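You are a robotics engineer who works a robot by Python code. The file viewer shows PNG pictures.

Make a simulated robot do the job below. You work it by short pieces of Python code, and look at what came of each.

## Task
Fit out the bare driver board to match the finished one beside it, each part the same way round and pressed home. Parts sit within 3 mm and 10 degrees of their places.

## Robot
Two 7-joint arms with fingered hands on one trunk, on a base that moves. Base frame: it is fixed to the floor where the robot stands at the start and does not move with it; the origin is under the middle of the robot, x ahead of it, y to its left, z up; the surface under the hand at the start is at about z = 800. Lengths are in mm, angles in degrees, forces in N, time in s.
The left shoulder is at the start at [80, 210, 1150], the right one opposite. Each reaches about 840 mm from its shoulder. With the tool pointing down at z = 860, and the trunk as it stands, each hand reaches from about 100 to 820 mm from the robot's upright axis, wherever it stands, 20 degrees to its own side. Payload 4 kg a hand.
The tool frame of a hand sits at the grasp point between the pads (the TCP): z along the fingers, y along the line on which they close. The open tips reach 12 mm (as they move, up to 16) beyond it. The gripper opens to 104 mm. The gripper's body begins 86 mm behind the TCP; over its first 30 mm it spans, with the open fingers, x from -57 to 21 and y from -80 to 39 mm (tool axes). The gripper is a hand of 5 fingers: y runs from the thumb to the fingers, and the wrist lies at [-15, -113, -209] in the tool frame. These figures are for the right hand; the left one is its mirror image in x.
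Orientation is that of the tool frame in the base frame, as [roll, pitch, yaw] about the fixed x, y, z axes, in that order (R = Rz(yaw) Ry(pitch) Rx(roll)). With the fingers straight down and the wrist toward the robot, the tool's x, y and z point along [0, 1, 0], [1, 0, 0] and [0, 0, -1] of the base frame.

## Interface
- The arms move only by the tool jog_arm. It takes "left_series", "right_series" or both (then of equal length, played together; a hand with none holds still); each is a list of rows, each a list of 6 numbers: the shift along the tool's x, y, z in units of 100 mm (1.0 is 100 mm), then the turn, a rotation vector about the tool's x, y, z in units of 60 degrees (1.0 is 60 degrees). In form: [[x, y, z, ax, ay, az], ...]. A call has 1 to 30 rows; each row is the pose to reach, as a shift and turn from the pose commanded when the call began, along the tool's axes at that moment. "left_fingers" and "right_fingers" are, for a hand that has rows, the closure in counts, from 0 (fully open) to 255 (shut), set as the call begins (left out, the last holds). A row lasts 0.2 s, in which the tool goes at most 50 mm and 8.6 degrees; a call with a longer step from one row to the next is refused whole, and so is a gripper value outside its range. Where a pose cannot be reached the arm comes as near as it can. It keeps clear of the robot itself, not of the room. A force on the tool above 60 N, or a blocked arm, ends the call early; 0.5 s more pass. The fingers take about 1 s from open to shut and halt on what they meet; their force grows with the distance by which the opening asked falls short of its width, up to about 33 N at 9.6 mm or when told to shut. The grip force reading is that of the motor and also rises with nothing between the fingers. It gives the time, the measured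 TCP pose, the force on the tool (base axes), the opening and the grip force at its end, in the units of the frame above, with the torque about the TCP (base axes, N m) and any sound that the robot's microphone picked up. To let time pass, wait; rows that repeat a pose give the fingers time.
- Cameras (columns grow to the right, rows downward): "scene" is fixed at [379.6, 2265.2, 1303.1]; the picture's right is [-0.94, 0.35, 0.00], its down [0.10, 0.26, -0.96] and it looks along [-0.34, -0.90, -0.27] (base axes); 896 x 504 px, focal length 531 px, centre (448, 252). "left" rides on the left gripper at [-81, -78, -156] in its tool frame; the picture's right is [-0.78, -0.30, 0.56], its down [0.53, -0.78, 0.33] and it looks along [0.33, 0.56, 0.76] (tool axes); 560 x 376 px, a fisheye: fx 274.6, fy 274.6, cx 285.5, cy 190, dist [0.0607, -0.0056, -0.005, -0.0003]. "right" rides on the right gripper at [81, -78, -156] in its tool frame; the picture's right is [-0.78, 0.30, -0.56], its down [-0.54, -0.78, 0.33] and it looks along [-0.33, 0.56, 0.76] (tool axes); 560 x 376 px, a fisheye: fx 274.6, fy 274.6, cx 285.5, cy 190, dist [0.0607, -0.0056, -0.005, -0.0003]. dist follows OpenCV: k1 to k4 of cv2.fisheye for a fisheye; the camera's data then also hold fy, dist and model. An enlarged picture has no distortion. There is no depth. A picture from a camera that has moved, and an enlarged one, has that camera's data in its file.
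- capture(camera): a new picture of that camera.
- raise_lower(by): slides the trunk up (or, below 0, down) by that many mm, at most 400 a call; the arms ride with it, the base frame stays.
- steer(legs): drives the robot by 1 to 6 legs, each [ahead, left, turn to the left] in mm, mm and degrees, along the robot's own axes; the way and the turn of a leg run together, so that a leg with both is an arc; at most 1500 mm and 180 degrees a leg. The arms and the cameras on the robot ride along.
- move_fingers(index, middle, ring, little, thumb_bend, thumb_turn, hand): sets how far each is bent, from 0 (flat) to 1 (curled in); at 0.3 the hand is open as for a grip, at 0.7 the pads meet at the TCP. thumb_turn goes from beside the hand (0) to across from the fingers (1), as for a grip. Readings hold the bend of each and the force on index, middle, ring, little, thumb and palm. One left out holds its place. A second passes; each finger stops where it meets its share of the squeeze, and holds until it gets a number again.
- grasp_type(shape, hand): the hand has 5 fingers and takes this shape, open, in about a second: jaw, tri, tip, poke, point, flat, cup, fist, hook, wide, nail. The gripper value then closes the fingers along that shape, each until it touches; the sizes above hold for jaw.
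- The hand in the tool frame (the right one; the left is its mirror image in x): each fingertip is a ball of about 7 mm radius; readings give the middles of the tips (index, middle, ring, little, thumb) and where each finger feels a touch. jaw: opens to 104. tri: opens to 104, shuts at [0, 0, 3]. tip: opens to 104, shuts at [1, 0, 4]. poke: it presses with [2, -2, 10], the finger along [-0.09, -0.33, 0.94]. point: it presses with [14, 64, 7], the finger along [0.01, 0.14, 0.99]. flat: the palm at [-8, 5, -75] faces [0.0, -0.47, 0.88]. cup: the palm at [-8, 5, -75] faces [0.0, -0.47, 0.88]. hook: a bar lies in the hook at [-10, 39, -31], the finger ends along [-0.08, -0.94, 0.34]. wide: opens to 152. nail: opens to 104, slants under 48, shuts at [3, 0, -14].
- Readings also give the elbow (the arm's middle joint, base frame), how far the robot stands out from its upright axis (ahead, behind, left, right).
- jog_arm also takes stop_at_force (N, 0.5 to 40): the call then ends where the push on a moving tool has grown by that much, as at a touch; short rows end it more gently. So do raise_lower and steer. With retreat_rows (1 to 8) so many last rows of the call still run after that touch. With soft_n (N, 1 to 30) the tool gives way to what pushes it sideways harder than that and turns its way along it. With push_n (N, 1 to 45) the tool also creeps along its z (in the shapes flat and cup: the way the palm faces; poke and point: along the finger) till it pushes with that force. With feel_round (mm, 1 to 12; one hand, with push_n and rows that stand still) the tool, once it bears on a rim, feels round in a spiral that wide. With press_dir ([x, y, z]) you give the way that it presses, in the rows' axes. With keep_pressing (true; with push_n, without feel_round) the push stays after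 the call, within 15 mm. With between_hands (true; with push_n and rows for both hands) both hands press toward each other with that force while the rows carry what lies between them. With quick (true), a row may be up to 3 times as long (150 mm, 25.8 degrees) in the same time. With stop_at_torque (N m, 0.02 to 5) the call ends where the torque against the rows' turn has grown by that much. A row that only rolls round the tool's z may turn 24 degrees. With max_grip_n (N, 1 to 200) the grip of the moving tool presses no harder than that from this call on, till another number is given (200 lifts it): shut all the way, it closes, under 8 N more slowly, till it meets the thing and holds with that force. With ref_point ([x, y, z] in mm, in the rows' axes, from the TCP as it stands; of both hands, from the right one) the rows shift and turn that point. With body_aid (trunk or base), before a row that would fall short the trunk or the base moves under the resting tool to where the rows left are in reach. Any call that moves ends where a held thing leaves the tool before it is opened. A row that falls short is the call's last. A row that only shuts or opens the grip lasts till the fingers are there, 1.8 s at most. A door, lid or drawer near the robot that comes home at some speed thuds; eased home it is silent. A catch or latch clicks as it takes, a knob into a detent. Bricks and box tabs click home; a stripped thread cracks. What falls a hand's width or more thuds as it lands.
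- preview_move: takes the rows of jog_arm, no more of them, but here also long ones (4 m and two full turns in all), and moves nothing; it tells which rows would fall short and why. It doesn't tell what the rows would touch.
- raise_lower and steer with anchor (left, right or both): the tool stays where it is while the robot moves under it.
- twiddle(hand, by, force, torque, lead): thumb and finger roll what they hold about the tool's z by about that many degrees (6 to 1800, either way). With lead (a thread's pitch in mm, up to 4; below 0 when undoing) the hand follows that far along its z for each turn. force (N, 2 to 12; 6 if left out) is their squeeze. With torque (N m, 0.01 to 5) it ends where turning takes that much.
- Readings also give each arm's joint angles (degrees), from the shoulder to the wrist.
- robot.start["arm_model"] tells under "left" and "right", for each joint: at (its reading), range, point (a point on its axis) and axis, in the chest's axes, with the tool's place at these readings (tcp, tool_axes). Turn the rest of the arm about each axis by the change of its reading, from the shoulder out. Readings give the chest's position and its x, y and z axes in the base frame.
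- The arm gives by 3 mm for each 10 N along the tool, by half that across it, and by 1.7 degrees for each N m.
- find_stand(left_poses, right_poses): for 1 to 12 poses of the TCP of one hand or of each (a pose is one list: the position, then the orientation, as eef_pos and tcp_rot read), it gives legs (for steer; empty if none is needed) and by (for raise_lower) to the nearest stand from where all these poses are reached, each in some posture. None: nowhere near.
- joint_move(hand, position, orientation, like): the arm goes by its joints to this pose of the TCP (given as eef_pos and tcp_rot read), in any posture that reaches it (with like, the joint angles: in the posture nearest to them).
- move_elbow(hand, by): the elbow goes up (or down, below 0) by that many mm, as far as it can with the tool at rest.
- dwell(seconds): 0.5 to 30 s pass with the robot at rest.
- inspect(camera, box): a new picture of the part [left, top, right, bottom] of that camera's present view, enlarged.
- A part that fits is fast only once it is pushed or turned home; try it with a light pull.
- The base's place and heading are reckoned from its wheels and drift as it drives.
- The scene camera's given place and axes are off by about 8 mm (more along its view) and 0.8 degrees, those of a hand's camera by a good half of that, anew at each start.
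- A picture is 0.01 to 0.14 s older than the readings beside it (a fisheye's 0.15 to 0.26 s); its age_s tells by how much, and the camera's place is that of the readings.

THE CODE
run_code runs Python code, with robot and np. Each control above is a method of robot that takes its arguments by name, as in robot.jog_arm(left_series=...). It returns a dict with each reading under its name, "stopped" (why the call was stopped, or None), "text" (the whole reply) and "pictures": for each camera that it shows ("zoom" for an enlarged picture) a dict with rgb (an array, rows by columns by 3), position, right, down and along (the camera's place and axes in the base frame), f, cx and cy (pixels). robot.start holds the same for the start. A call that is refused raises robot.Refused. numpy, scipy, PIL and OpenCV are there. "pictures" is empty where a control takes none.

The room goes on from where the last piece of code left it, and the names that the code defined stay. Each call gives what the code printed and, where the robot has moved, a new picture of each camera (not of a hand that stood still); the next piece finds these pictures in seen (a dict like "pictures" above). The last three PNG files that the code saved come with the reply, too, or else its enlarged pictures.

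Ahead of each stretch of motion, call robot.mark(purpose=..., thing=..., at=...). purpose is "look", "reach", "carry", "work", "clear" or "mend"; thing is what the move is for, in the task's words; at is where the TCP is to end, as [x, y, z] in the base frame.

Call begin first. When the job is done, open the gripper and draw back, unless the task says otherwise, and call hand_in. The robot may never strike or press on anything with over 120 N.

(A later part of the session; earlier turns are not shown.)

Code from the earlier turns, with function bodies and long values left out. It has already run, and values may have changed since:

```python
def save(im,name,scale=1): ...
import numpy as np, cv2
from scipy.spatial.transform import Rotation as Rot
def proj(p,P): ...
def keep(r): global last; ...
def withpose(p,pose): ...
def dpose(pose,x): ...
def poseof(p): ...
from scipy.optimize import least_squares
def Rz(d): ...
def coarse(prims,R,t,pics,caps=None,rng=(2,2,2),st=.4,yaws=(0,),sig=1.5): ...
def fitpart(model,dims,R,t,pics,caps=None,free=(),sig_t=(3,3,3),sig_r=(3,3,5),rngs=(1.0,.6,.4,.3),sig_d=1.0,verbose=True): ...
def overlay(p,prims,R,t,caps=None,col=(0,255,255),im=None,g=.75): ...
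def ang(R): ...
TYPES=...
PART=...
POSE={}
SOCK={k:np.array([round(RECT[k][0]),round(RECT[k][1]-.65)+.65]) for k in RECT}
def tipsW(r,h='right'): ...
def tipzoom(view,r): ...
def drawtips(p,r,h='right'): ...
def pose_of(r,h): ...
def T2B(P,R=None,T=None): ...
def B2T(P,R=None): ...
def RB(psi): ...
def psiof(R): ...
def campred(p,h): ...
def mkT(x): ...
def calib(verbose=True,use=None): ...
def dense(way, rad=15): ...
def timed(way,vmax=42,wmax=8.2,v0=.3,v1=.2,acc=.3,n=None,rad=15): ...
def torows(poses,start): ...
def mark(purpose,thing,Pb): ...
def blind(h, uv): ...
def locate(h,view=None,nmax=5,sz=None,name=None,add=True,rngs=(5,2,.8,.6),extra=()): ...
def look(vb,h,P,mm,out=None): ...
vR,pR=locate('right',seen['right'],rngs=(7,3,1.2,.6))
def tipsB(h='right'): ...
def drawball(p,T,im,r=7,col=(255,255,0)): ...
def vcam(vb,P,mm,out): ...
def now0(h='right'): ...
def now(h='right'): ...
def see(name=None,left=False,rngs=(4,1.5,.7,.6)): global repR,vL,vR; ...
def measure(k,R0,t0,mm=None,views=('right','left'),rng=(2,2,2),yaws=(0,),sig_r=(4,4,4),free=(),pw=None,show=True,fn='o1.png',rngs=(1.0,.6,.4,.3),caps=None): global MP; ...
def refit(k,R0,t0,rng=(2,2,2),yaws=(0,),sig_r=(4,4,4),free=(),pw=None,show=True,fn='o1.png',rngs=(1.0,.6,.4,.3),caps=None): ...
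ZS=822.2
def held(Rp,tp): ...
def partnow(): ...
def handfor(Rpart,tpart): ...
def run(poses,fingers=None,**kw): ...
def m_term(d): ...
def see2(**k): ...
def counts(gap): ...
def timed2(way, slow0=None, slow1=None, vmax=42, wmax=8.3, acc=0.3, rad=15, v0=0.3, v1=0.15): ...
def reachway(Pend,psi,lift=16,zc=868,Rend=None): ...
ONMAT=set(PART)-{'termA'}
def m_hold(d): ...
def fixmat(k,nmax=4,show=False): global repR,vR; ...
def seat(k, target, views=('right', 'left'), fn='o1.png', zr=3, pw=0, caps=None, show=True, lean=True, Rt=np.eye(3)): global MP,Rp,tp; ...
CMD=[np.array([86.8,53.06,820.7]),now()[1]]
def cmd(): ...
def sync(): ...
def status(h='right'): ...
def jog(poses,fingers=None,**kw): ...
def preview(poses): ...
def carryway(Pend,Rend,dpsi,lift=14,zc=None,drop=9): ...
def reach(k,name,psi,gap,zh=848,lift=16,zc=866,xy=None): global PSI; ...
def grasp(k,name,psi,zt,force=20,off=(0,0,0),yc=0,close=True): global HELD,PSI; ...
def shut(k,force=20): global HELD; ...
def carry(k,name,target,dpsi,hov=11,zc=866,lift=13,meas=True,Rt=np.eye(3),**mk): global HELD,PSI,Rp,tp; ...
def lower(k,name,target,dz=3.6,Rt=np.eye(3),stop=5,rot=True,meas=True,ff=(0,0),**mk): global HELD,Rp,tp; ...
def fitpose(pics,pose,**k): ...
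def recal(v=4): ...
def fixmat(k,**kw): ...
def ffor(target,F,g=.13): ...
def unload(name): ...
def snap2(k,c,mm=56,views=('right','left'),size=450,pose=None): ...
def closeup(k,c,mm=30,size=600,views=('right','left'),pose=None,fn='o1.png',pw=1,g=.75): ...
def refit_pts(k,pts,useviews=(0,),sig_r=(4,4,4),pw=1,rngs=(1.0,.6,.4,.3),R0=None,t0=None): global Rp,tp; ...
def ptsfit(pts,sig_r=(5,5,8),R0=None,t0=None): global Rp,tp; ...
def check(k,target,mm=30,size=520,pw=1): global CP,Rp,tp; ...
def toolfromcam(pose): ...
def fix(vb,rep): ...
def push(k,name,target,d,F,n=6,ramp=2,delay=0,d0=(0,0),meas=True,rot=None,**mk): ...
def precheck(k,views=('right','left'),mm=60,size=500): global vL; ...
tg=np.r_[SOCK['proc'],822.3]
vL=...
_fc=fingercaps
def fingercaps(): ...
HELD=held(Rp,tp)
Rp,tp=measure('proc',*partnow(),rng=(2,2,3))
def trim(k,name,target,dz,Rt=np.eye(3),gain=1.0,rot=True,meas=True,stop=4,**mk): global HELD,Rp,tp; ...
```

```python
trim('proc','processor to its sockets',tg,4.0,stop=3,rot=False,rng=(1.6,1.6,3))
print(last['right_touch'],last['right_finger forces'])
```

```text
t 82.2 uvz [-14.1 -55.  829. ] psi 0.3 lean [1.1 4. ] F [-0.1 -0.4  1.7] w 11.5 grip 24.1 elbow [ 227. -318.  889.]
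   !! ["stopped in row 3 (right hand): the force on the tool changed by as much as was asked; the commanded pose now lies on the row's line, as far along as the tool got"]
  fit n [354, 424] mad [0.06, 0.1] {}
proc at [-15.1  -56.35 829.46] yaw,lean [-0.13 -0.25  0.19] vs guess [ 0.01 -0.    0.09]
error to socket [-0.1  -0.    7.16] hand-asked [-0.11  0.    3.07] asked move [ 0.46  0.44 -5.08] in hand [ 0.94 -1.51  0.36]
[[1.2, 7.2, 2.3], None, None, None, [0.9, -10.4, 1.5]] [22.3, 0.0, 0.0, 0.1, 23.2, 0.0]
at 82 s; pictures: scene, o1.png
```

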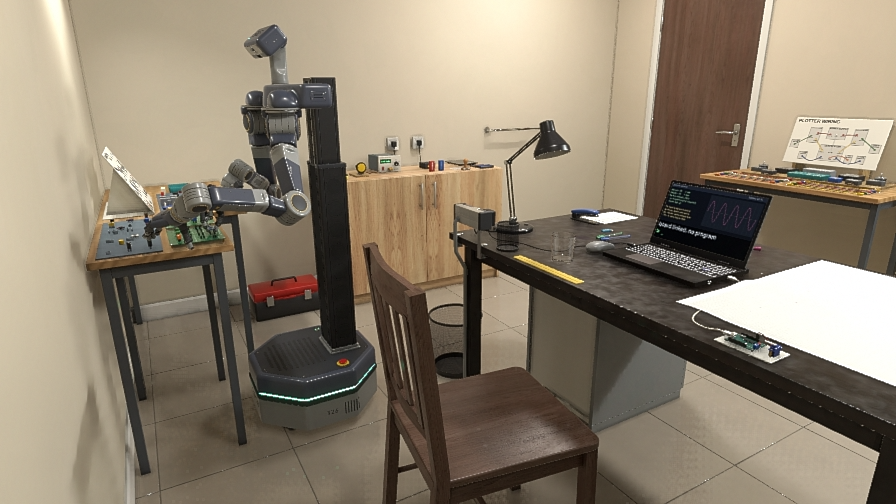

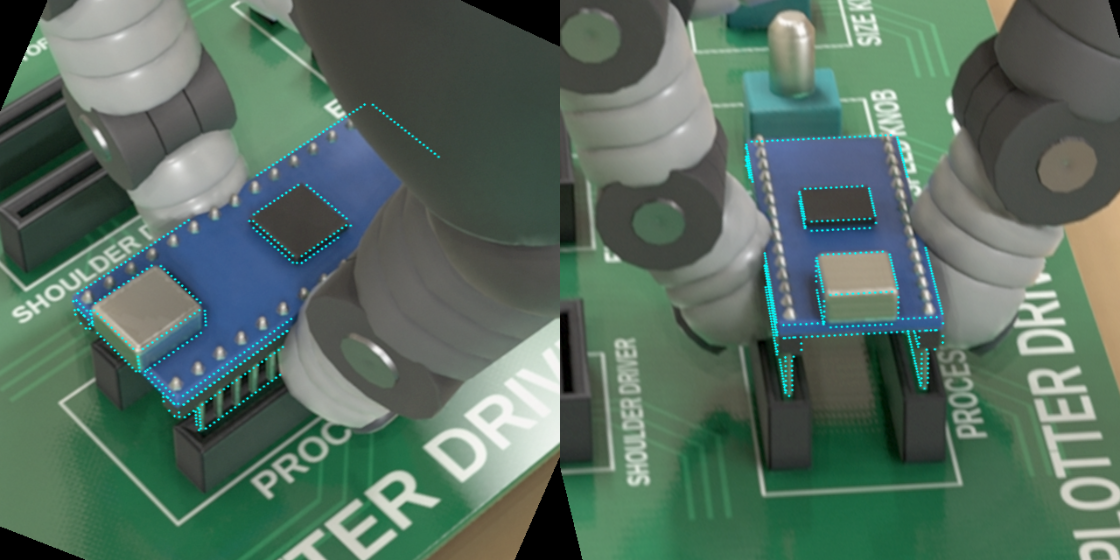

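```python
sync();mark('carry','processor to its sockets',CMD[0])
r=jog([cmd()]*4,counts(23))
see2(left=True);seat('proc',tg,zr=4.5)
```

```text
t 84.1 uvz [-14.  -54.5 829.5] psi 0.3 lean [1.1 4.2] F [-0.1 -0.7  0.3] w 23.5 grip 0.1 elbow [ 229. -319.  894.]
  fit n [322, 511] mad [0.13, 0.11] {}
SEAT proc error [ 0.04 -0.15  6.41] yaw,lean [-1.1 -5.1  0.2]
at 84 s; pictures: scene, right, o1.png
```

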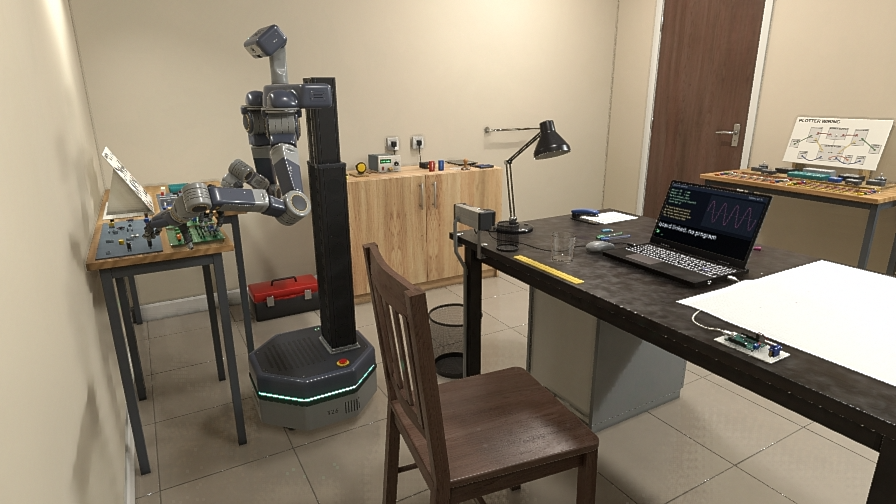

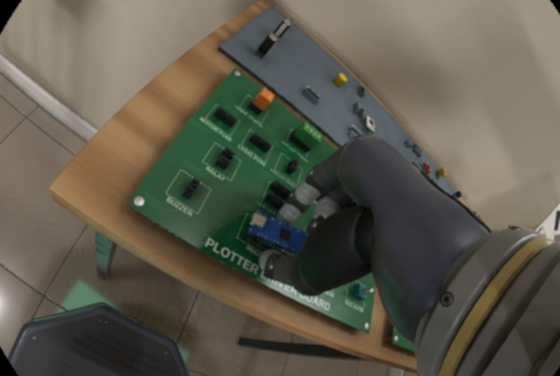

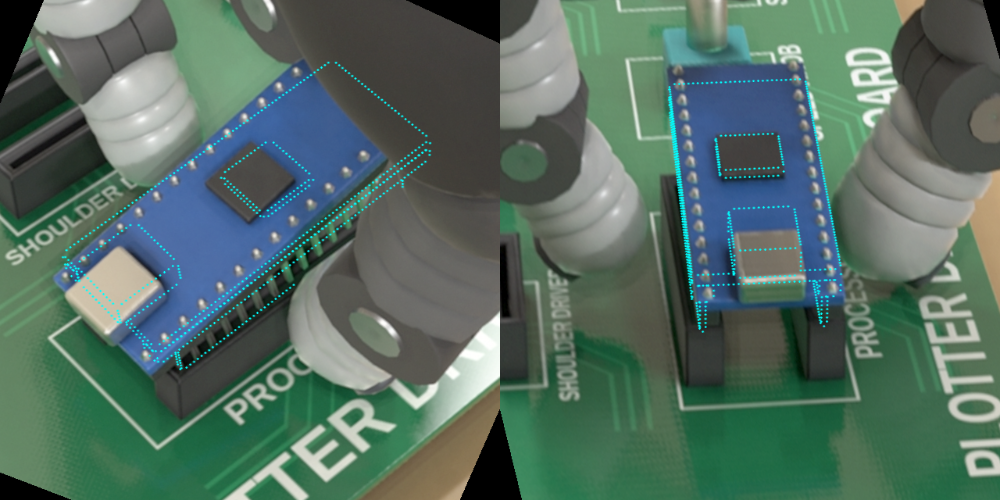

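```python
Rp,tp=refit('proc',np.eye(3),tg+[-1,0,6],rng=(3,1,3),yaws=[(0,-a,0) for a in (6,8,10,12,14,16)],sig_r=(3,5,3));print((tp-tg).round(2))
for x in (-18.1,18.1):
    for y in (-7.5,7.5): print(x,y,(Rp@[x,y,-7]+tp-[tg[0],tg[1],822.1]).round(2))
print(last['right_finger forces'])
```

```text
fit n [528, 596] mad [0.06, 0.09] {}
proc at [-16.76 -56.31 829.41] yaw,lean [  0.27 -13.83  -0.52] vs guess [-0.76  0.04  1.11]
[-1.76  0.04  7.11]
-18.1 -7.5 [-17.61  -7.48  -3.87]
-18.1 7.5 [-17.71   7.52  -3.76]
18.1 -7.5 [17.54 -7.32  4.78]
18.1 7.5 [17.44  7.68  4.9 ]
[0.0, 0.0, 0.0, 0.0, 0.0, 0.0]
at 84 s; pictures: o1.png
```

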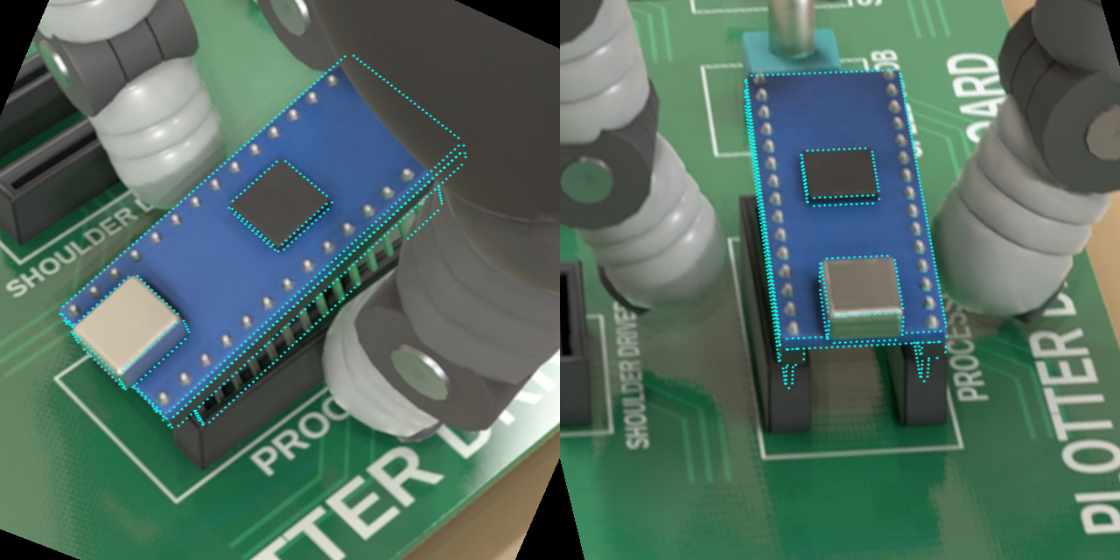

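```python
r=keep(robot.dwell(seconds=0.5));see2(left=True);MP=[look(v_,h,tg+[0,0,4],64,640) for v_,h in((vR,'right'),(vL,'left'))]
Rp,tp=refit('proc',np.eye(3),tg+[-1,0,5],rng=(2,1,3.2),yaws=[(0,-a,0) for a in (0,3,6,10,14)],sig_r=(3,5,3));print((tp-tg).round(2))
```

```text
fit n [531, 598] mad [0.06, 0.11] {}
proc at [-16.79 -56.31 829.4 ] yaw,lean [  0.24 -13.86  -0.24] vs guess [-0.79  0.04  2.1 ]
[-1.79  0.04  7.1 ]
at 85 s; pictures: scene, o1.png
```

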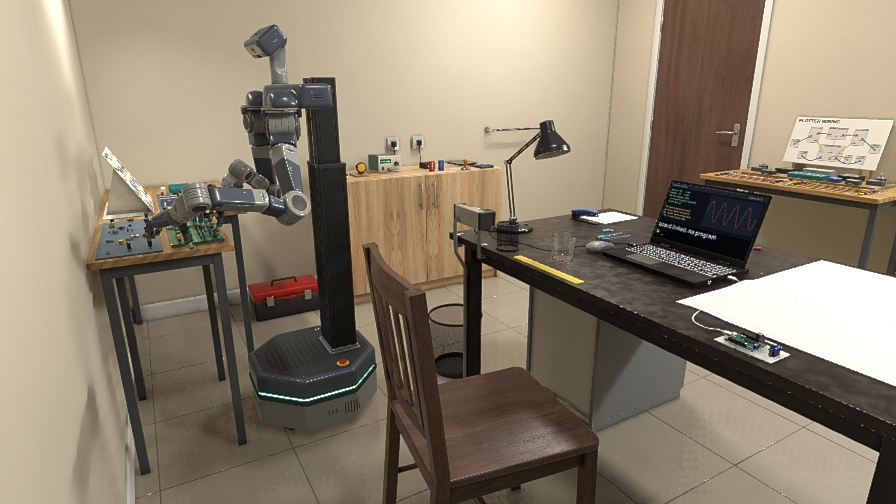

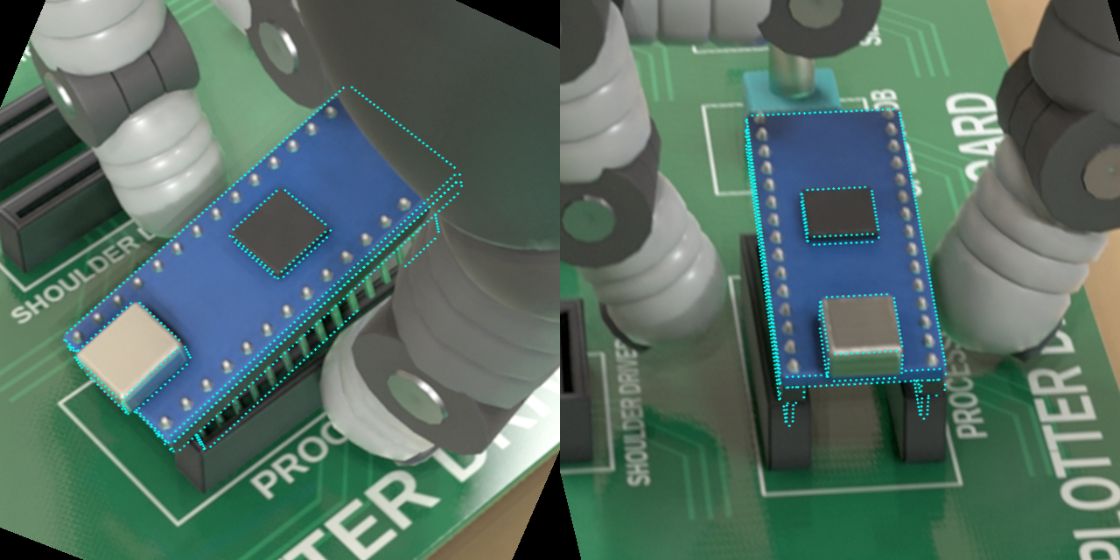

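```python
sync();P0,R0=cmd();Pp=np.array([-15.5,-56.35+.5,850]);mark('mend','press the processor into its sockets',Pp)
r=jog(timed2([(P0,R0),(P0+[0,-.6,10],R0,2),(Pp,RB(0))],vmax=12,acc=.5,v0=.6,v1=.5));PSI=0
r=jog([(Pp-[0,0,1.5],RB(0)),(Pp-[0,0,2.5],RB(0)),(Pp-[0,0,2.5],RB(0)),(Pp-[0,0,2.5],RB(0))],255,max_grip_n=6)
see2(left=True);print(now()[0].round(2),tipsB()[[0,4]].round(1))
mod,d=TYPES['proc'];ims=[]
for v_,h in((vR,'right'),(vL,'left')):
    p=look(v_,h,tg+[0,0,14],64,500);im=overlay(p,mod(d),Rp,tp,fingercaps());drawball(p,tipsB()[0],im,6.5);drawball(p,tipsB()[4],im,7.3);ims.append(im)
save(np.hstack(ims),'o1.png')
```

```text
t 85.7 uvz [-16.3 -56.4 850.5] psi 0.3 lean [ 0.1 -0. ] F [-0.3  1.  -0.6] w 23.5 grip 0.2 elbow [ 201. -325.  893.]
t 87.0 uvz [-16.2 -57.1 847. ] psi 0.3 lean [0.1 0.1] F [-0.6  1.2  0. ] w 0.2 grip 6.0 elbow [ 204. -318.  892.]
[-14.91 -56.39 847.03] [[-15.9 -48.7 843.6]
 [-15.3 -64.1 844.3]]
at 87 s; pictures: scene, right, o1.png
```

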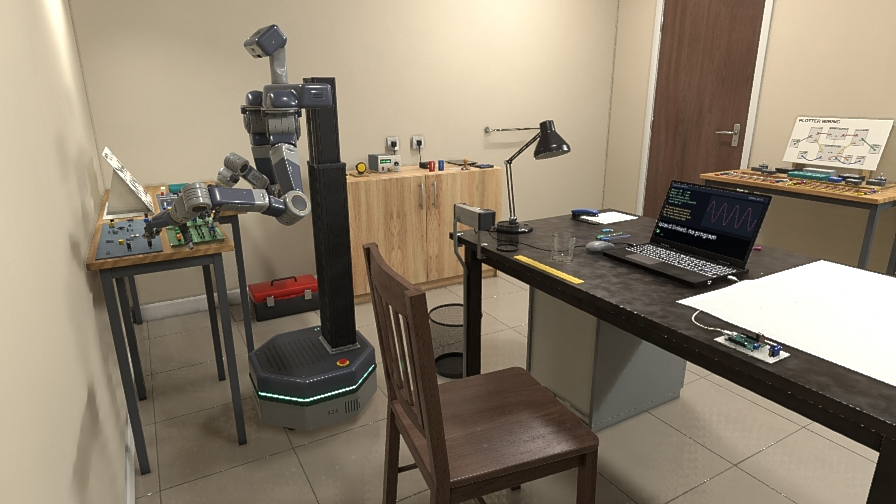

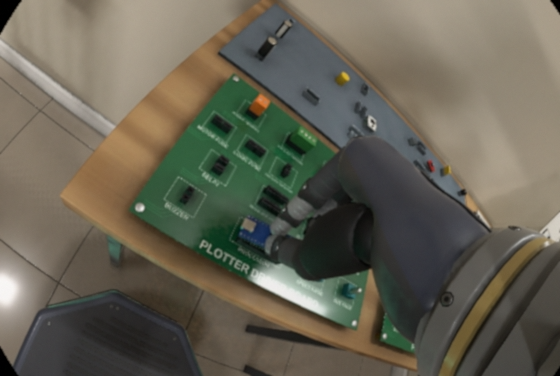

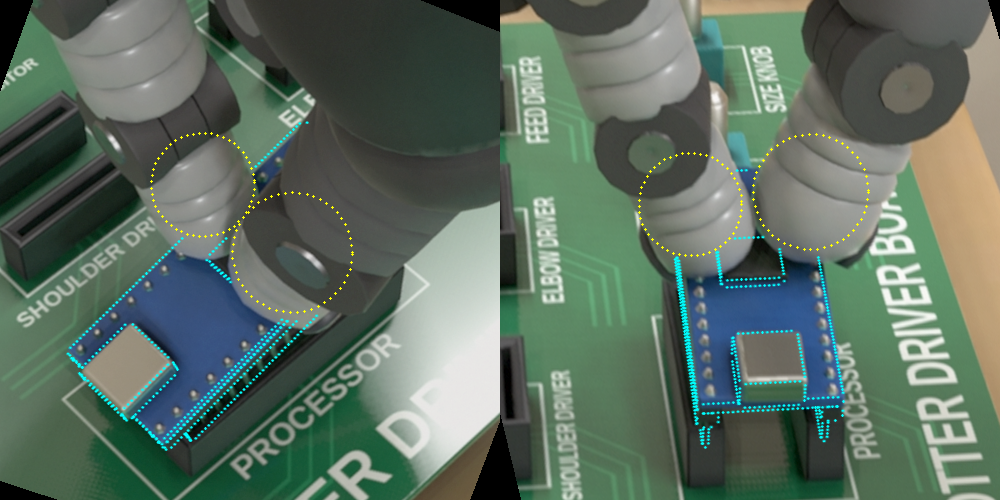

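```python
sync();push('proc','press the processor into its sockets',tg,(2.2,-.3),5,n=9,ramp=4,delay=1,meas=False)
see2(left=True);print(now()[0].round(2));MP=[look(v_,h,tg+[0,0,4],64,640) for v_,h in((vR,'right'),(vL,'left'))]
Rp,tp=refit('proc',np.eye(3),tg+[-.5,0,4.5],rng=(1.6,.8,3.2),yaws=[(0,-a,0) for a in (-3,0,3,6,9,12)],sig_r=(3,5,3));print((tp-tg).round(2))
```

```text
t 88.9 uvz [-12.3 -55.4 844.1] psi 0.4 lean [-0.   0.1] F [-0.3  3.2  4.7] w 0.4 grip 6.0 elbow [ 210. -319.  893.]
mean F [-0.4  2.9  4.3]
[-12.97 -56.27 843.96]
  fit n [294, 397] mad [0.07, 0.12] {}
proc at [-15.29 -56.24 827.88] yaw,lean [ 0.16 -0.86  0.01] vs guess [0.21 0.11 1.08]
[-0.29  0.11  5.58]
at 89 s; pictures: scene, right, o1.png
```

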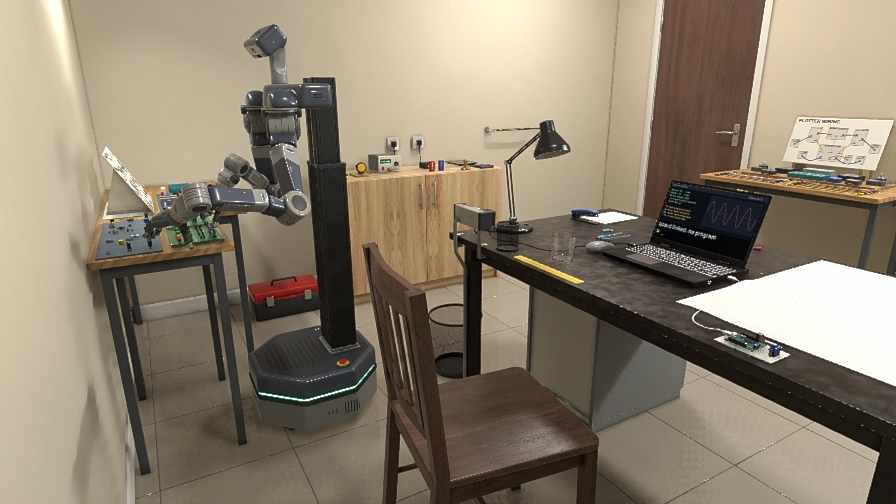

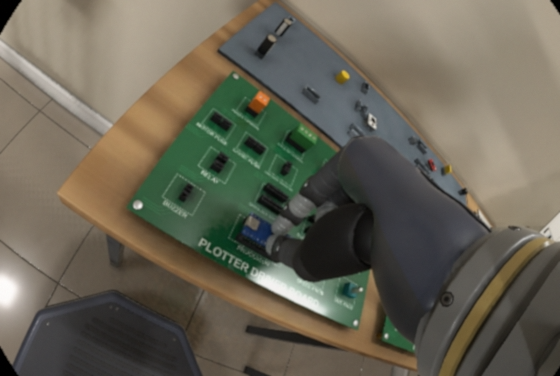

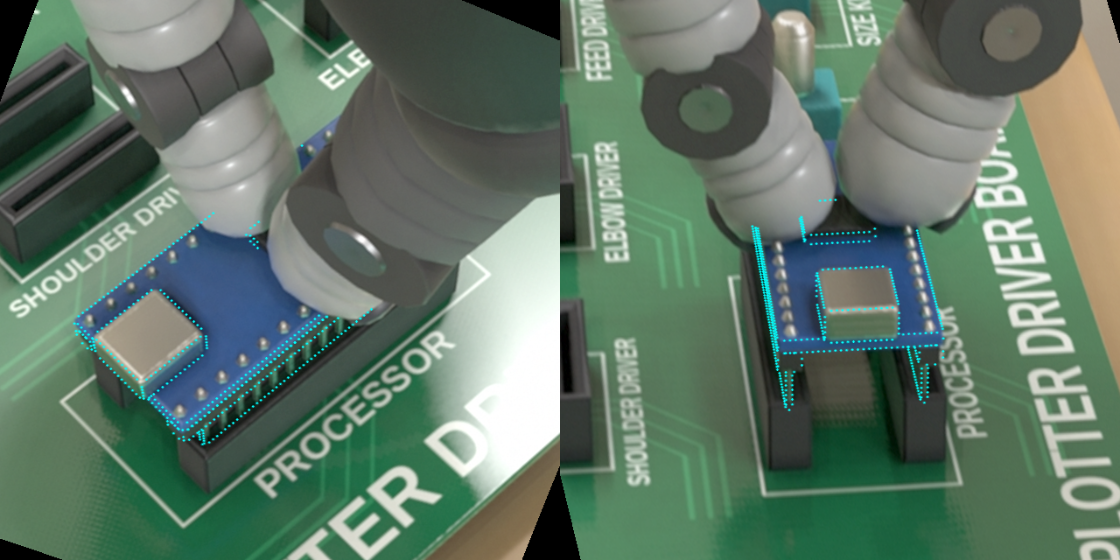

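```python
push('proc','press the processor into its sockets',tg,ffor(tg,17,.08)+[-.5,.6],22,n=12,ramp=4,zr=3.5)
```

```text
t 91.5 uvz [-13.1 -55.8 837.2] psi 0.2 lean [-0.4  0.6] F [ 1.5  1.6 21.5] w 1.0 grip 6.0 elbow [ 216. -318.  893.]
   !! ['heard: snap']
mean F [ 1.2  2.2 20.2]
hand moved [ 0.15  0.24 -7.17] asked [ 0.41 -0.41  0.  ]
  fit n [313, 354] mad [0.06, 0.13] {}
SEAT proc error [ 0.04  0.1  -0.06] yaw,lean [ 0.5 -0.8  0.5]
at 92 s; pictures: scene, right, o1.png
```

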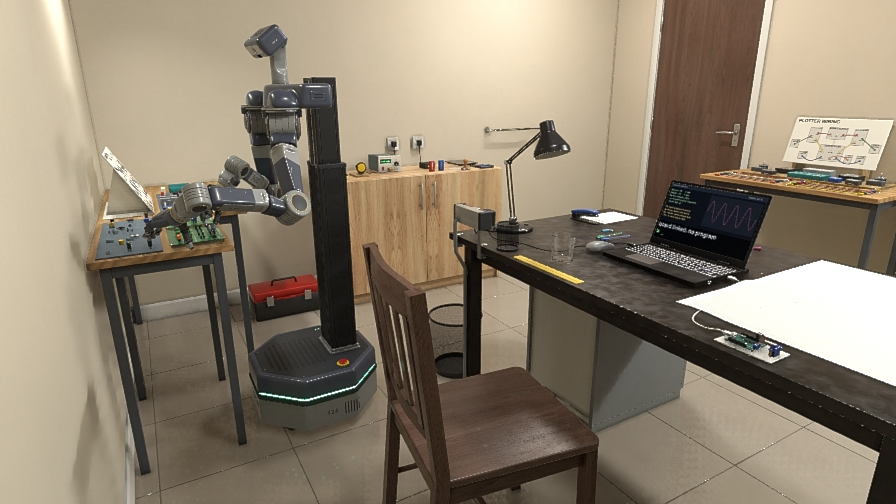

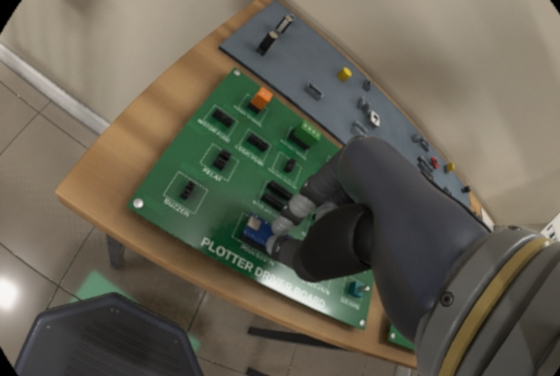

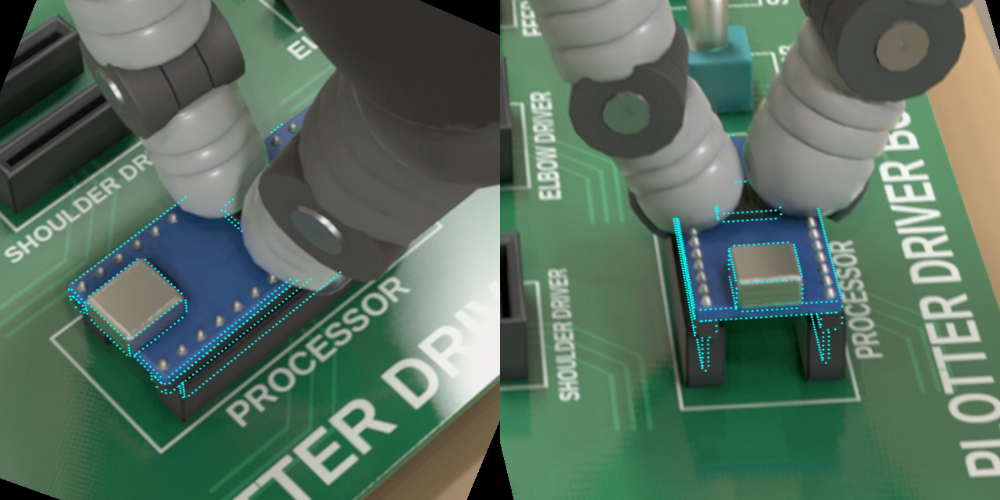

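```python
def reach(k,name,psi,gap,zh=848,lift=16,zc=866,xy=None,tail=3):
    global PSI
    Ph=np.r_[POSE[k][1][:2] if xy is None else xy,zh];ps=timed2(carryway(Ph,RB(psi),psi-PSI,lift,zc),slow0=(4,5));ps+=[ps[-1]]*tail
    if not preview(ps): return False
    mark('reach',name,Ph);r=run(ps,counts(gap));PSI=psi
    fixmat(k,show=True);print('hand - asked',(now()[0]-Ph).round(2));sync();return not r['stopped']
unload('processor')
reach('drvW','white driver',ang(POSE['drvW'][0])[0]-90,29,zh=838)
```

```text
unload [-0.2  1.4 10.8]
t 92.2 uvz [-12.8 -55.6 837.2] psi 0.3 lean [-0. -0.] F [0.6 2.6 1.5] w 0.8 grip 5.9 elbow [ 217. -318.  892.]
t 95.0 uvz [ 76.2 186.  837.3] psi 4.9 lean [0.2 0. ] F [0.1 0.1 0.2] w 28.0 grip 0.2 elbow [  87. -207.  936.]
mat fix [-0.47  1.36  0.8 ] [('drvW', 0.57), ('capB', 0.84), ('knobY', 0.28), ('capA', 0.93)]
hand - asked [ 1.58 -0.93  0.17]
at 95 s; pictures: scene, right, o1.png
```

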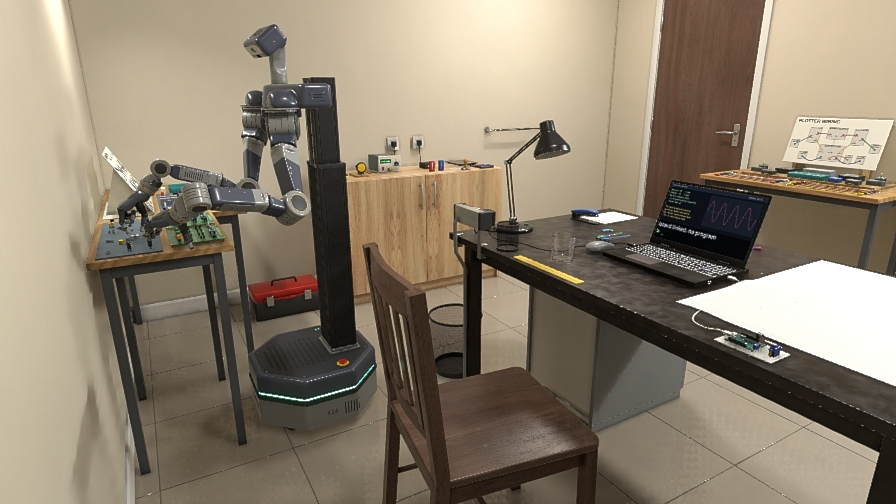

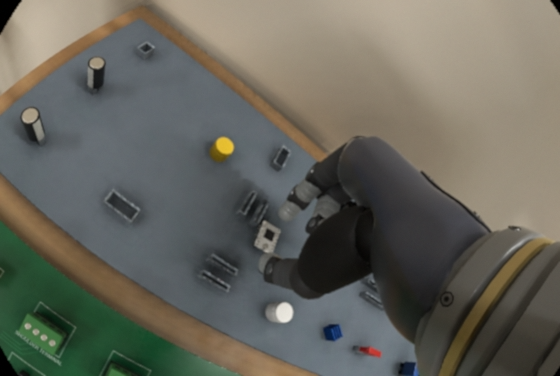

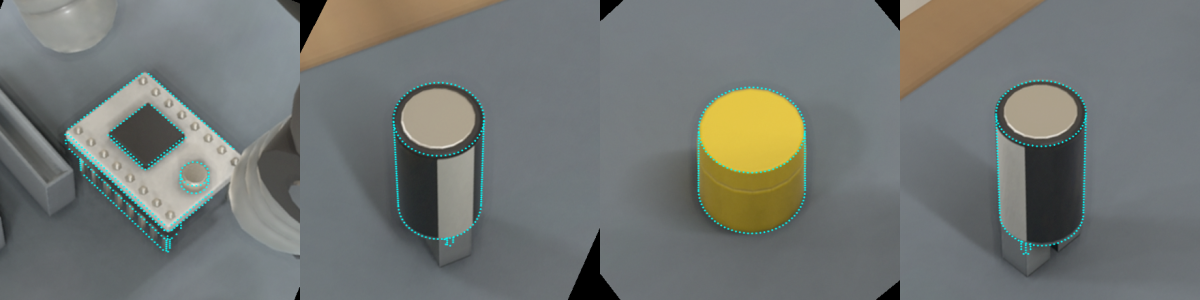

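```python
def _fixmat(k,nmax=5,show=False,skip=()):
    global vR,repR
    repR=robot.capture(camera='right')['pictures']['right'];vb=withpose(repR,campred(repR,'right'));C=vb['position'];fix(vb,repR)
    cand=[];ITEMS={j:POSE[j] for j in ONMAT};ITEMS.update(PLACED)
    for j,(R0,t0) in ITEMS.items():
        t_=t0+[0,0,5];uv=proj(vb,t_);d=np.linalg.norm(t_-C)
        if 35<uv[0]<525 and 30<uv[1]<348 and d<380 and j!=k and j not in skip and not (uv[0]>240 and 125<uv[1]<308) and not(uv[0]>380 and uv[1]>180): cand.append((j,(t_-C)/d,d))
    use=[] if k is None else [k];dirs=[] if k is None else [(POSE[k][1]-C)/np.linalg.norm(POSE[k][1]-C)]
    while cand and len(use)<nmax:
        i=int(np.argmax([min([np.linalg.norm(a-b) for b in dirs]+[.7])*(200/d) for j,a,d in cand]));j,a,d=cand.pop(i);use.append(j);dirs.append(a)
    caps=fingercaps();ims=[];E=[]
    for j in use:
        mod,d=TYPES[PART[j][0]];R0,t0=ITEMS[j];mm=64 if j=='proc' else 44;p=look(vb,'right',t0+[0,0,d['h']/2],mm,mm*10)
        R,t_=coarse(mod(d),R0,t0,[p],caps,rng=(4,4,0));R,t_,_=fitpart(mod,d,R,t_,[p],caps,sig_t=(3,3,.01),sig_r=(.01,.01,.01),verbose=False)
        c=np.array([0,0,d['h']*.7]);a=t_+c-C;E.append((j,a/np.linalg.norm(a),t0+c))
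        if show: ims.append(cv2.resize(overlay(p,mod(d),R,t_,caps),(220,220),interpolation=cv2.INTER_AREA))
    def f(x,raw=False):
        r=[]
        for j,a,X in E:
            a2=Rot.from_rotvec(np.radians(x[3:])).apply(a);v=X-C-x[:3];e=v-a2*(v@a2);r.append(e if raw else e/(.12 if j==k else .2))
        return r if raw else np.concatenate(r+[x[:3]/2,x[3:]/np.array([.12,.12,.25])])
    x=least_squares(f,np.zeros(6),loss='soft_l1').x;print('mat fix',x.round(2),[(j[0],round(float(np.linalg.norm(e)),2)) for j,e in zip(E,f(x,True))])
    vR=withpose(repR,dpose(poseof(vb),np.r_[x[:3],np.radians(x[3:])]));fix(vR,repR)
    if show: save(np.hstack(ims),'o1.png')
PLACED={k:(np.eye(3),np.r_[SOCK[s],ZS]) for k,s in (('termA','termE'),('termB','termS'),('termF','termF'),('power','power'),('proc','proc'))}
_fixmat('drvW');print(now()[0].round(2));sync()
def grasp(k,name,psi,zt,force=20,off=(0,0,0),yc=-.5,close=True):
    global HELD,PSI
    R=RB(psi);tgt=np.r_[POSE[k][1][:2],zt]-R@[0,yc,0]+off
    mark('reach',name,tgt);P0,R0=cmd();mid=np.r_[tgt[:2],P0[2]-min(6,(P0[2]-zt)/2)]
    ps=timed2([(P0,R0),(mid,R,2),(tgt,R)],vmax=14,acc=.45,v0=.5,v1=.25);r=jog(ps+([] if close else [ps[-1]]*2));PSI=psi
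    if r['stopped'] or np.linalg.norm(last['right_force'])>3.5 or max(last['right_finger forces'])>1.5: print('CONTACT while lowering',last['right_finger forces']);return False
    return shut(k,force) if close else True
if grasp('drvW','white driver',PSI,823.0,close=False): precheck('drvW',mm=56)
```

```text
mat fix [-1.04  1.25  0.89  0.    0.06 -0.44] [('drvW', 0.05), ('termB', 0.07), ('capA', 0.16), ('hsB', 0.08), ('knobY', 0.11)]
[ 76.27 186.07 838.18]
t 96.1 uvz [ 73.4 188.6 822.7] psi 4.2 lean [ 0. -0.] F [-1.4  0.7 -0. ] w 28.0 grip 0.0 elbow [  92. -209.  936.]
mat fix [-0.87  0.7  -0.08 -0.    0.04 -0.04] [('drvW', 0.06), ('termB', 0.09), ('capA', 0.09), ('knobY', 0.03), ('hsB', 0.08)]
hand-asked [-2.27  0.91 -0.37] tips z [818.8 818.9]
at 96 s; pictures: scene, right, o1.png
```

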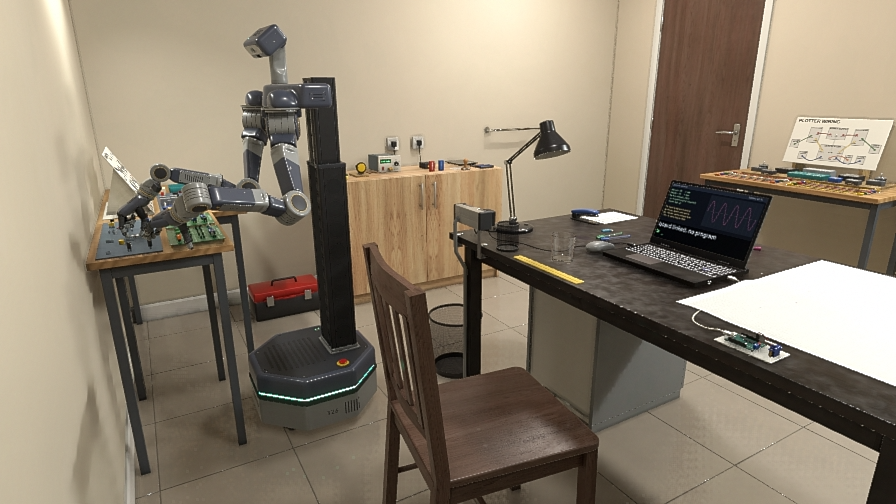

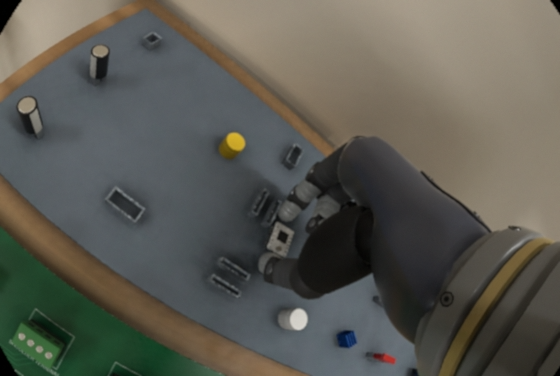

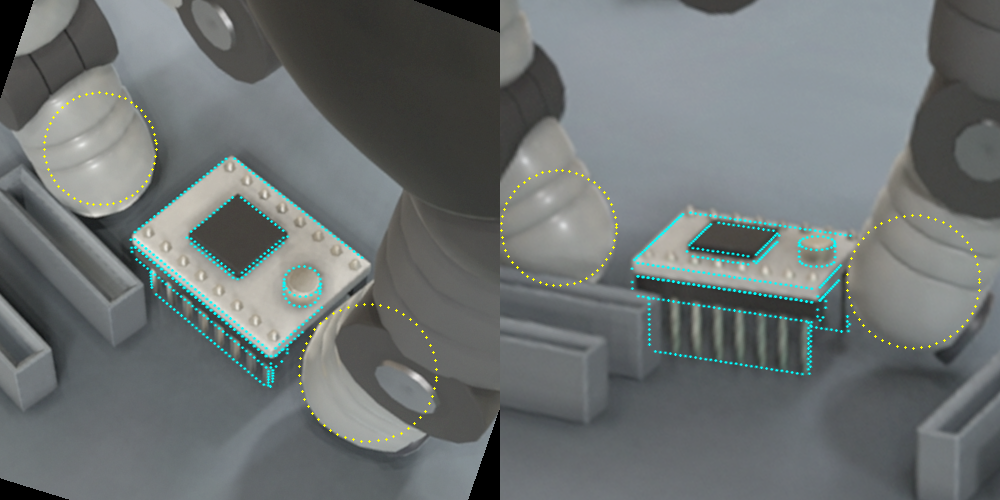

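```python
def nudge(d,name,purpose='reach',tail=1):
    sync();P,R=cmd();mark(purpose,name,P+d);return jog([(P+np.asarray(d),R)]*(1+tail))
def aftergrip(k,**mk):
    global vL,Rp,tp,HELD
    vL,_=locate('left',add=False,nmax=3);_fixmat(None,skip=(k,));sync()
    mk.setdefault('rng',(2,2,2.4));Rp,tp=measure(k,POSE[k][0],POSE[k][1]+[0,0,.8],fn='o2.png',**mk);HELD=held(Rp,tp);print('in hand',HELD[1].round(2))
nudge([1.9,-.7,.8],'white driver')
if shut('drvW',10): aftergrip('drvW')
```

```text
t 96.6 uvz [ 74.5 189.5 825.4] psi 4.8 lean [ 0.1 -0. ] F [0.  0.2 0.7] w 28.0 grip 0.1 elbow [  90. -210.  935.]
t 97.9 uvz [ 74.4 189.5 826. ] psi 4.8 lean [ 0.1 -0. ] F [ 0.3 -0.3  2.3] w 15.3 grip 10.1 elbow [  89. -211.  935.]
touch [[0.1, 10.6, 3.7], None, None, None, [-0.3, -11.8, 4.7]] tips [0.8, 14.1, 3.9] [-0.1, -17.2, 3.0]
mat fix [-0.09 -0.6  -0.33 -0.02  0.01 -0.06] [('termB', 0.05), ('knobW', 0.07), ('capA', 0.07), ('knobY', 0.07), ('hsB', 0.06)]
  fit n [269, 262] mad [0.05, 0.06] {}
drvW at [ 74.74 187.56 815.34] yaw,lean [95.26 -0.34 -2.7 ] vs guess [-0.02 -0.11 -0.06]
in hand [-0.29 -0.96  9.33]
at 98 s; pictures: scene, right, o2.png
```

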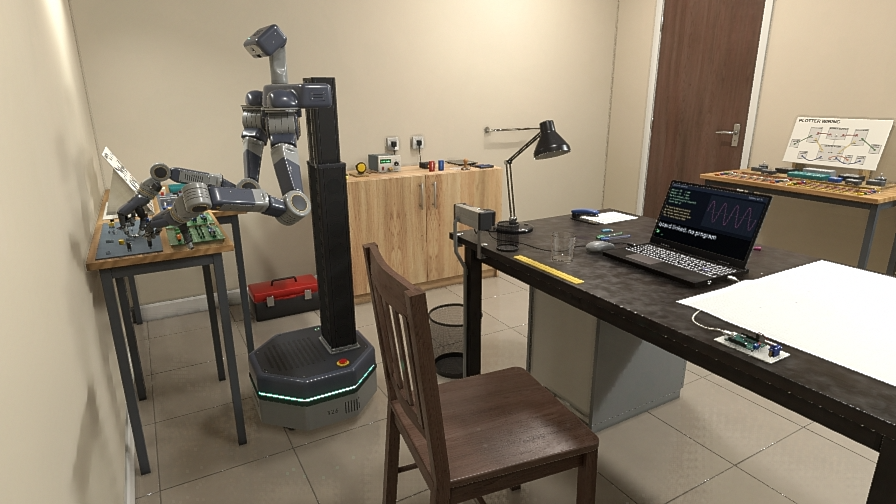

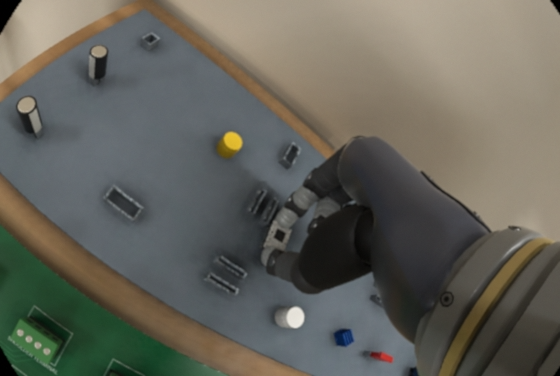

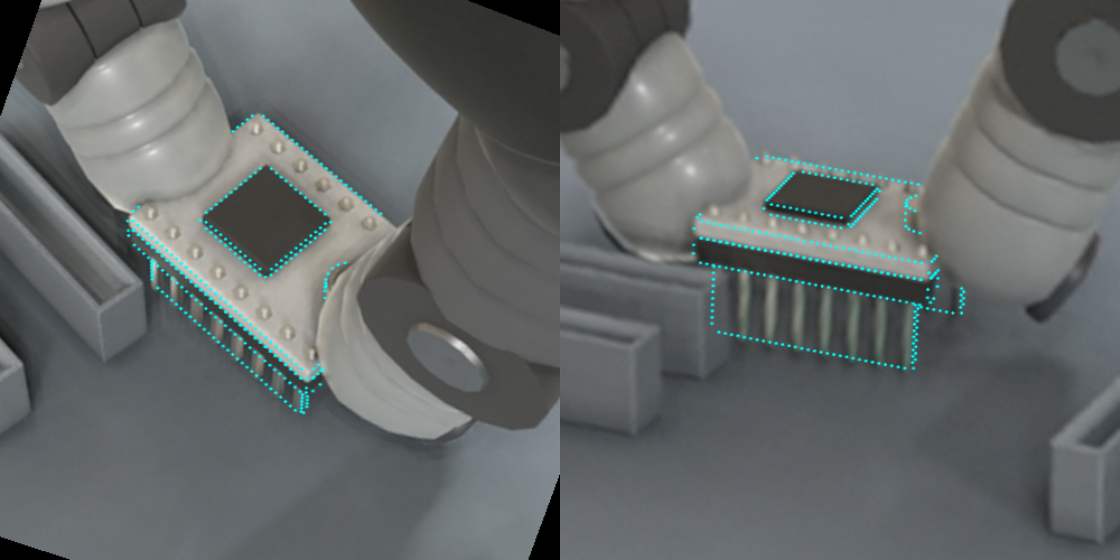

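```python
def testlift(k,name,h=8):
    global vL,Rp,tp,HELD
    P,R=cmd();mark('carry',name,P+[0,0,h]);r=jog([(P+[0,0,h*s],R) for s in (.3,.7,1,1,1,1)]);print(last['right_touch'])
    vL,_=locate('left',add=False,nmax=3);ONMAT.discard(k);_fixmat(None);sync();h0=HELD[1].copy()
    Rp,tp=measure(k,*partnow(),rng=(2,2,3));HELD=held(Rp,tp);print('in hand',HELD[1].round(2),'change',(HELD[1]-h0).round(2))
testlift('drvW','white driver to the feed driver sockets')
```

```text
t 99.6 uvz [ 73.9 188.4 831.8] psi 4.7 lean [ 0.1 -0. ] F [-0.2 -0.3 -0.4] w 7.2 grip 9.6 elbow [  89. -207.  935.]
[[2.4, 0.8, 2.6], None, None, None, [1.9, -1.8, 3.5]]
mat fix [-0.32 -0.57 -0.3  -0.01  0.04 -0.04] [('termB', 0.04), ('knobW', 0.03), ('capA', 0.06), ('knobY', 0.07), ('hsB', 0.05)]
  fit n [57, 85] mad [0.09, 0.07] {}
drvW at [ 76.18 186.68 821.65] yaw,lean [98.44  3.36 -5.77] vs guess [ 1.2  -0.88 -1.17]
in hand [-1.42 -1.94 10.5 ] change [-1.12 -0.98  1.17]
at 100 s; pictures: scene, right, o1.png
```

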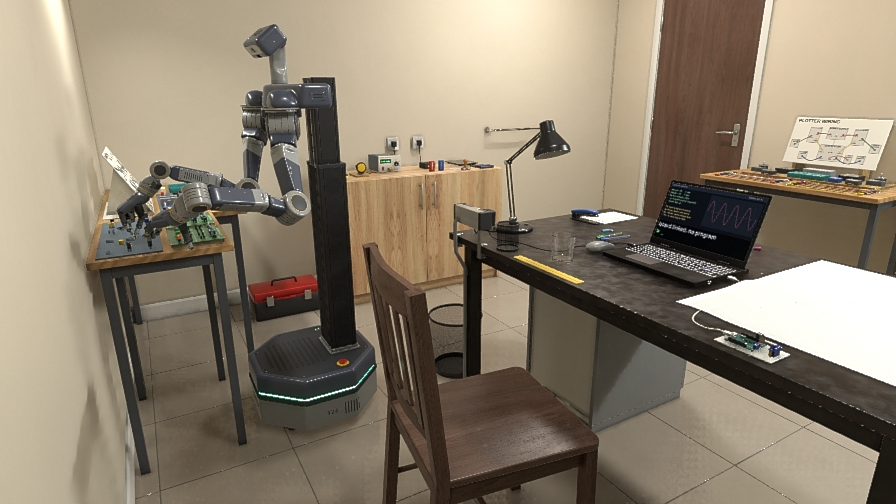

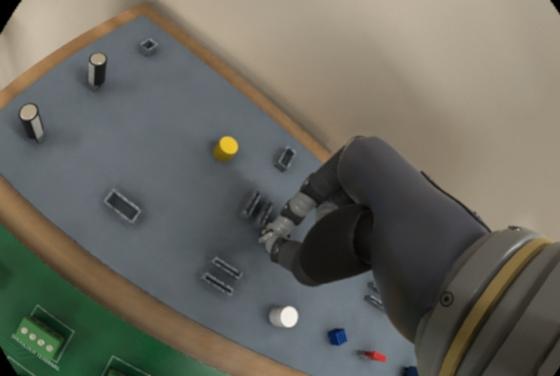

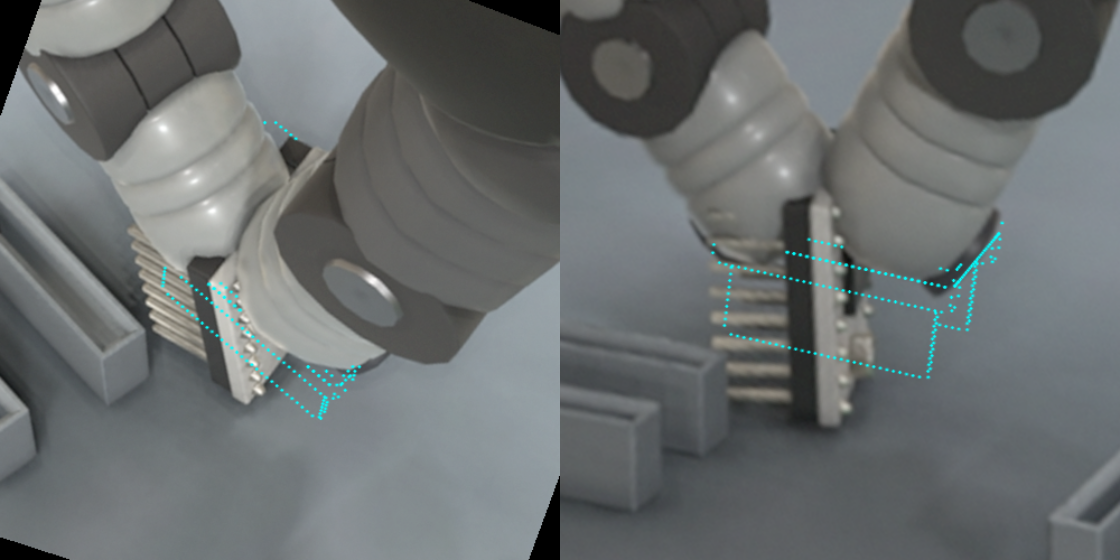

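```python
Rv=Rz(4.7)@np.array([[0,-1,0],[0,0,-1],[1,0,0.]]);P,R=now();print(P.round(1))
MP=[look(v_,h,P-[0,0,10],50,500) for v_,h in((vR,'right'),(vL,'left'))]
Rp,tp=refit('drvW',Rv,P+[0,2,-11],rng=(5,3,4),yaws=[(a,b,0) for a in (-5,0,5) for b in (-10,0,10)],sig_r=(6,6,6));HELD=held(Rp,tp);print(Rp.round(2),HELD[1].round(1))
print('corners',[(Rp@[-11,y,z]+tp).round(1) for y in(-8,8) for z in (0,4)])
```

```text
[ 74.6 188.5 832.1]
  fit n [167, 221] mad [0.03, 0.07] {}
drvW at [ 74.34 190.63 820.29] yaw,lean [-171.04   13.49  -76.5 ] vs guess [-0.25  0.12 -0.86]
[[-0.11 -0.97  0.23]
 [-0.02 -0.23 -0.97]
 [ 0.99 -0.11  0.01]] [ 0.1  2.2 11.9]
corners [array([ 83.3, 192.7, 810.2]), array([ 84.2, 188.8, 810.3]), array([ 67.8, 189. , 808.5]), array([ 68.7, 185.1, 808.5])]
at 100 s; pictures: o1.png
```

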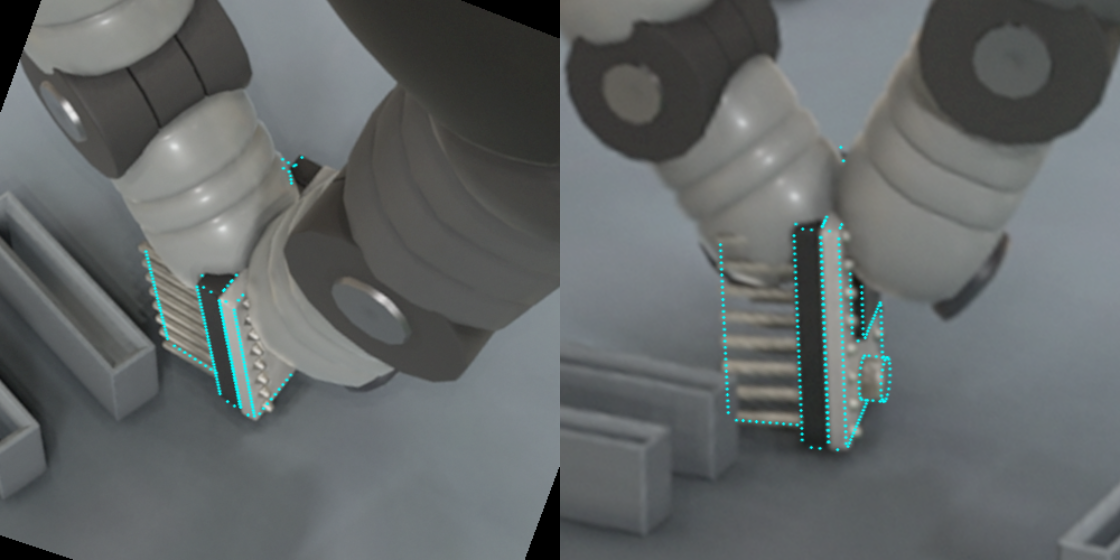

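```python
Rst=Rz(-32)@np.array([[0,-1,0],[0,0,-1],[1,0,0.]]);tst=np.array([104,196,807.6+11-.3])
Pe,Re=handfor(Rst,tst);P0,R0=cmd();print(Pe,psiof(Re))
mark('mend','white driver',Pe)
ps=timed2([(P0,R0),(P0+[1,0,5],R0,2),(Pe+[0,0,7],Re,2),(Pe,Re)],slow1=(4,2),wmax=7);r=jog(ps+[ps[-1]]*2);PSI=psiof(Re)
vL,_=locate('left',add=False,nmax=3);_fixmat(None);print('hand-asked',(now()[0]-Pe).round(2));Rp,tp=measure('drvW',*partnow(),rng=(2,2,2),sig_r=(6,6,6));HELD=held(Rp,tp)
print('corners',[(Rp@[-11,y,z]+tp).round(1) for y in(-8,8) for z in (0,4)],last['right_fingertips'][0],last['right_fingertips'][4],last['right_touch'])
```

```text
[103.71191185 193.5525785  830.09251939] -40.73869500346198
t 102.6 uvz [104.4 192.6 830.8] psi -40.2 lean [-5.2  3.5] F [-0.6 -0.3  3.2] w 5.9 grip 9.2 elbow [  62. -209.  950.]
mat fix [-0.74 -0.63 -0.2  -0.01  0.01  0.01] [('knobY', 0.01)]
hand-asked [ 0.38 -0.71  0.7 ]
  fit n [168, 242] mad [0.1, 0.1] {}
drvW at [103.25 195.82 818.99] yaw,lean [-96.85 -27.49 -62.5 ] vs guess [-1.12  0.52 -0.  ]
corners [array([110.4, 192.3, 808. ]), array([108.5, 188.7, 807.9]), array([ 96.2, 199.7, 808. ]), array([ 94.3, 196.1, 808. ])] [2.1, 5.1, 2.6] [0.8, -8.1, 2.0] [[2.4, 1.9, 3.1], None, None, None, [2.3, -2.7, 2.4]]
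at 103 s; pictures: scene, right, o1.png
```

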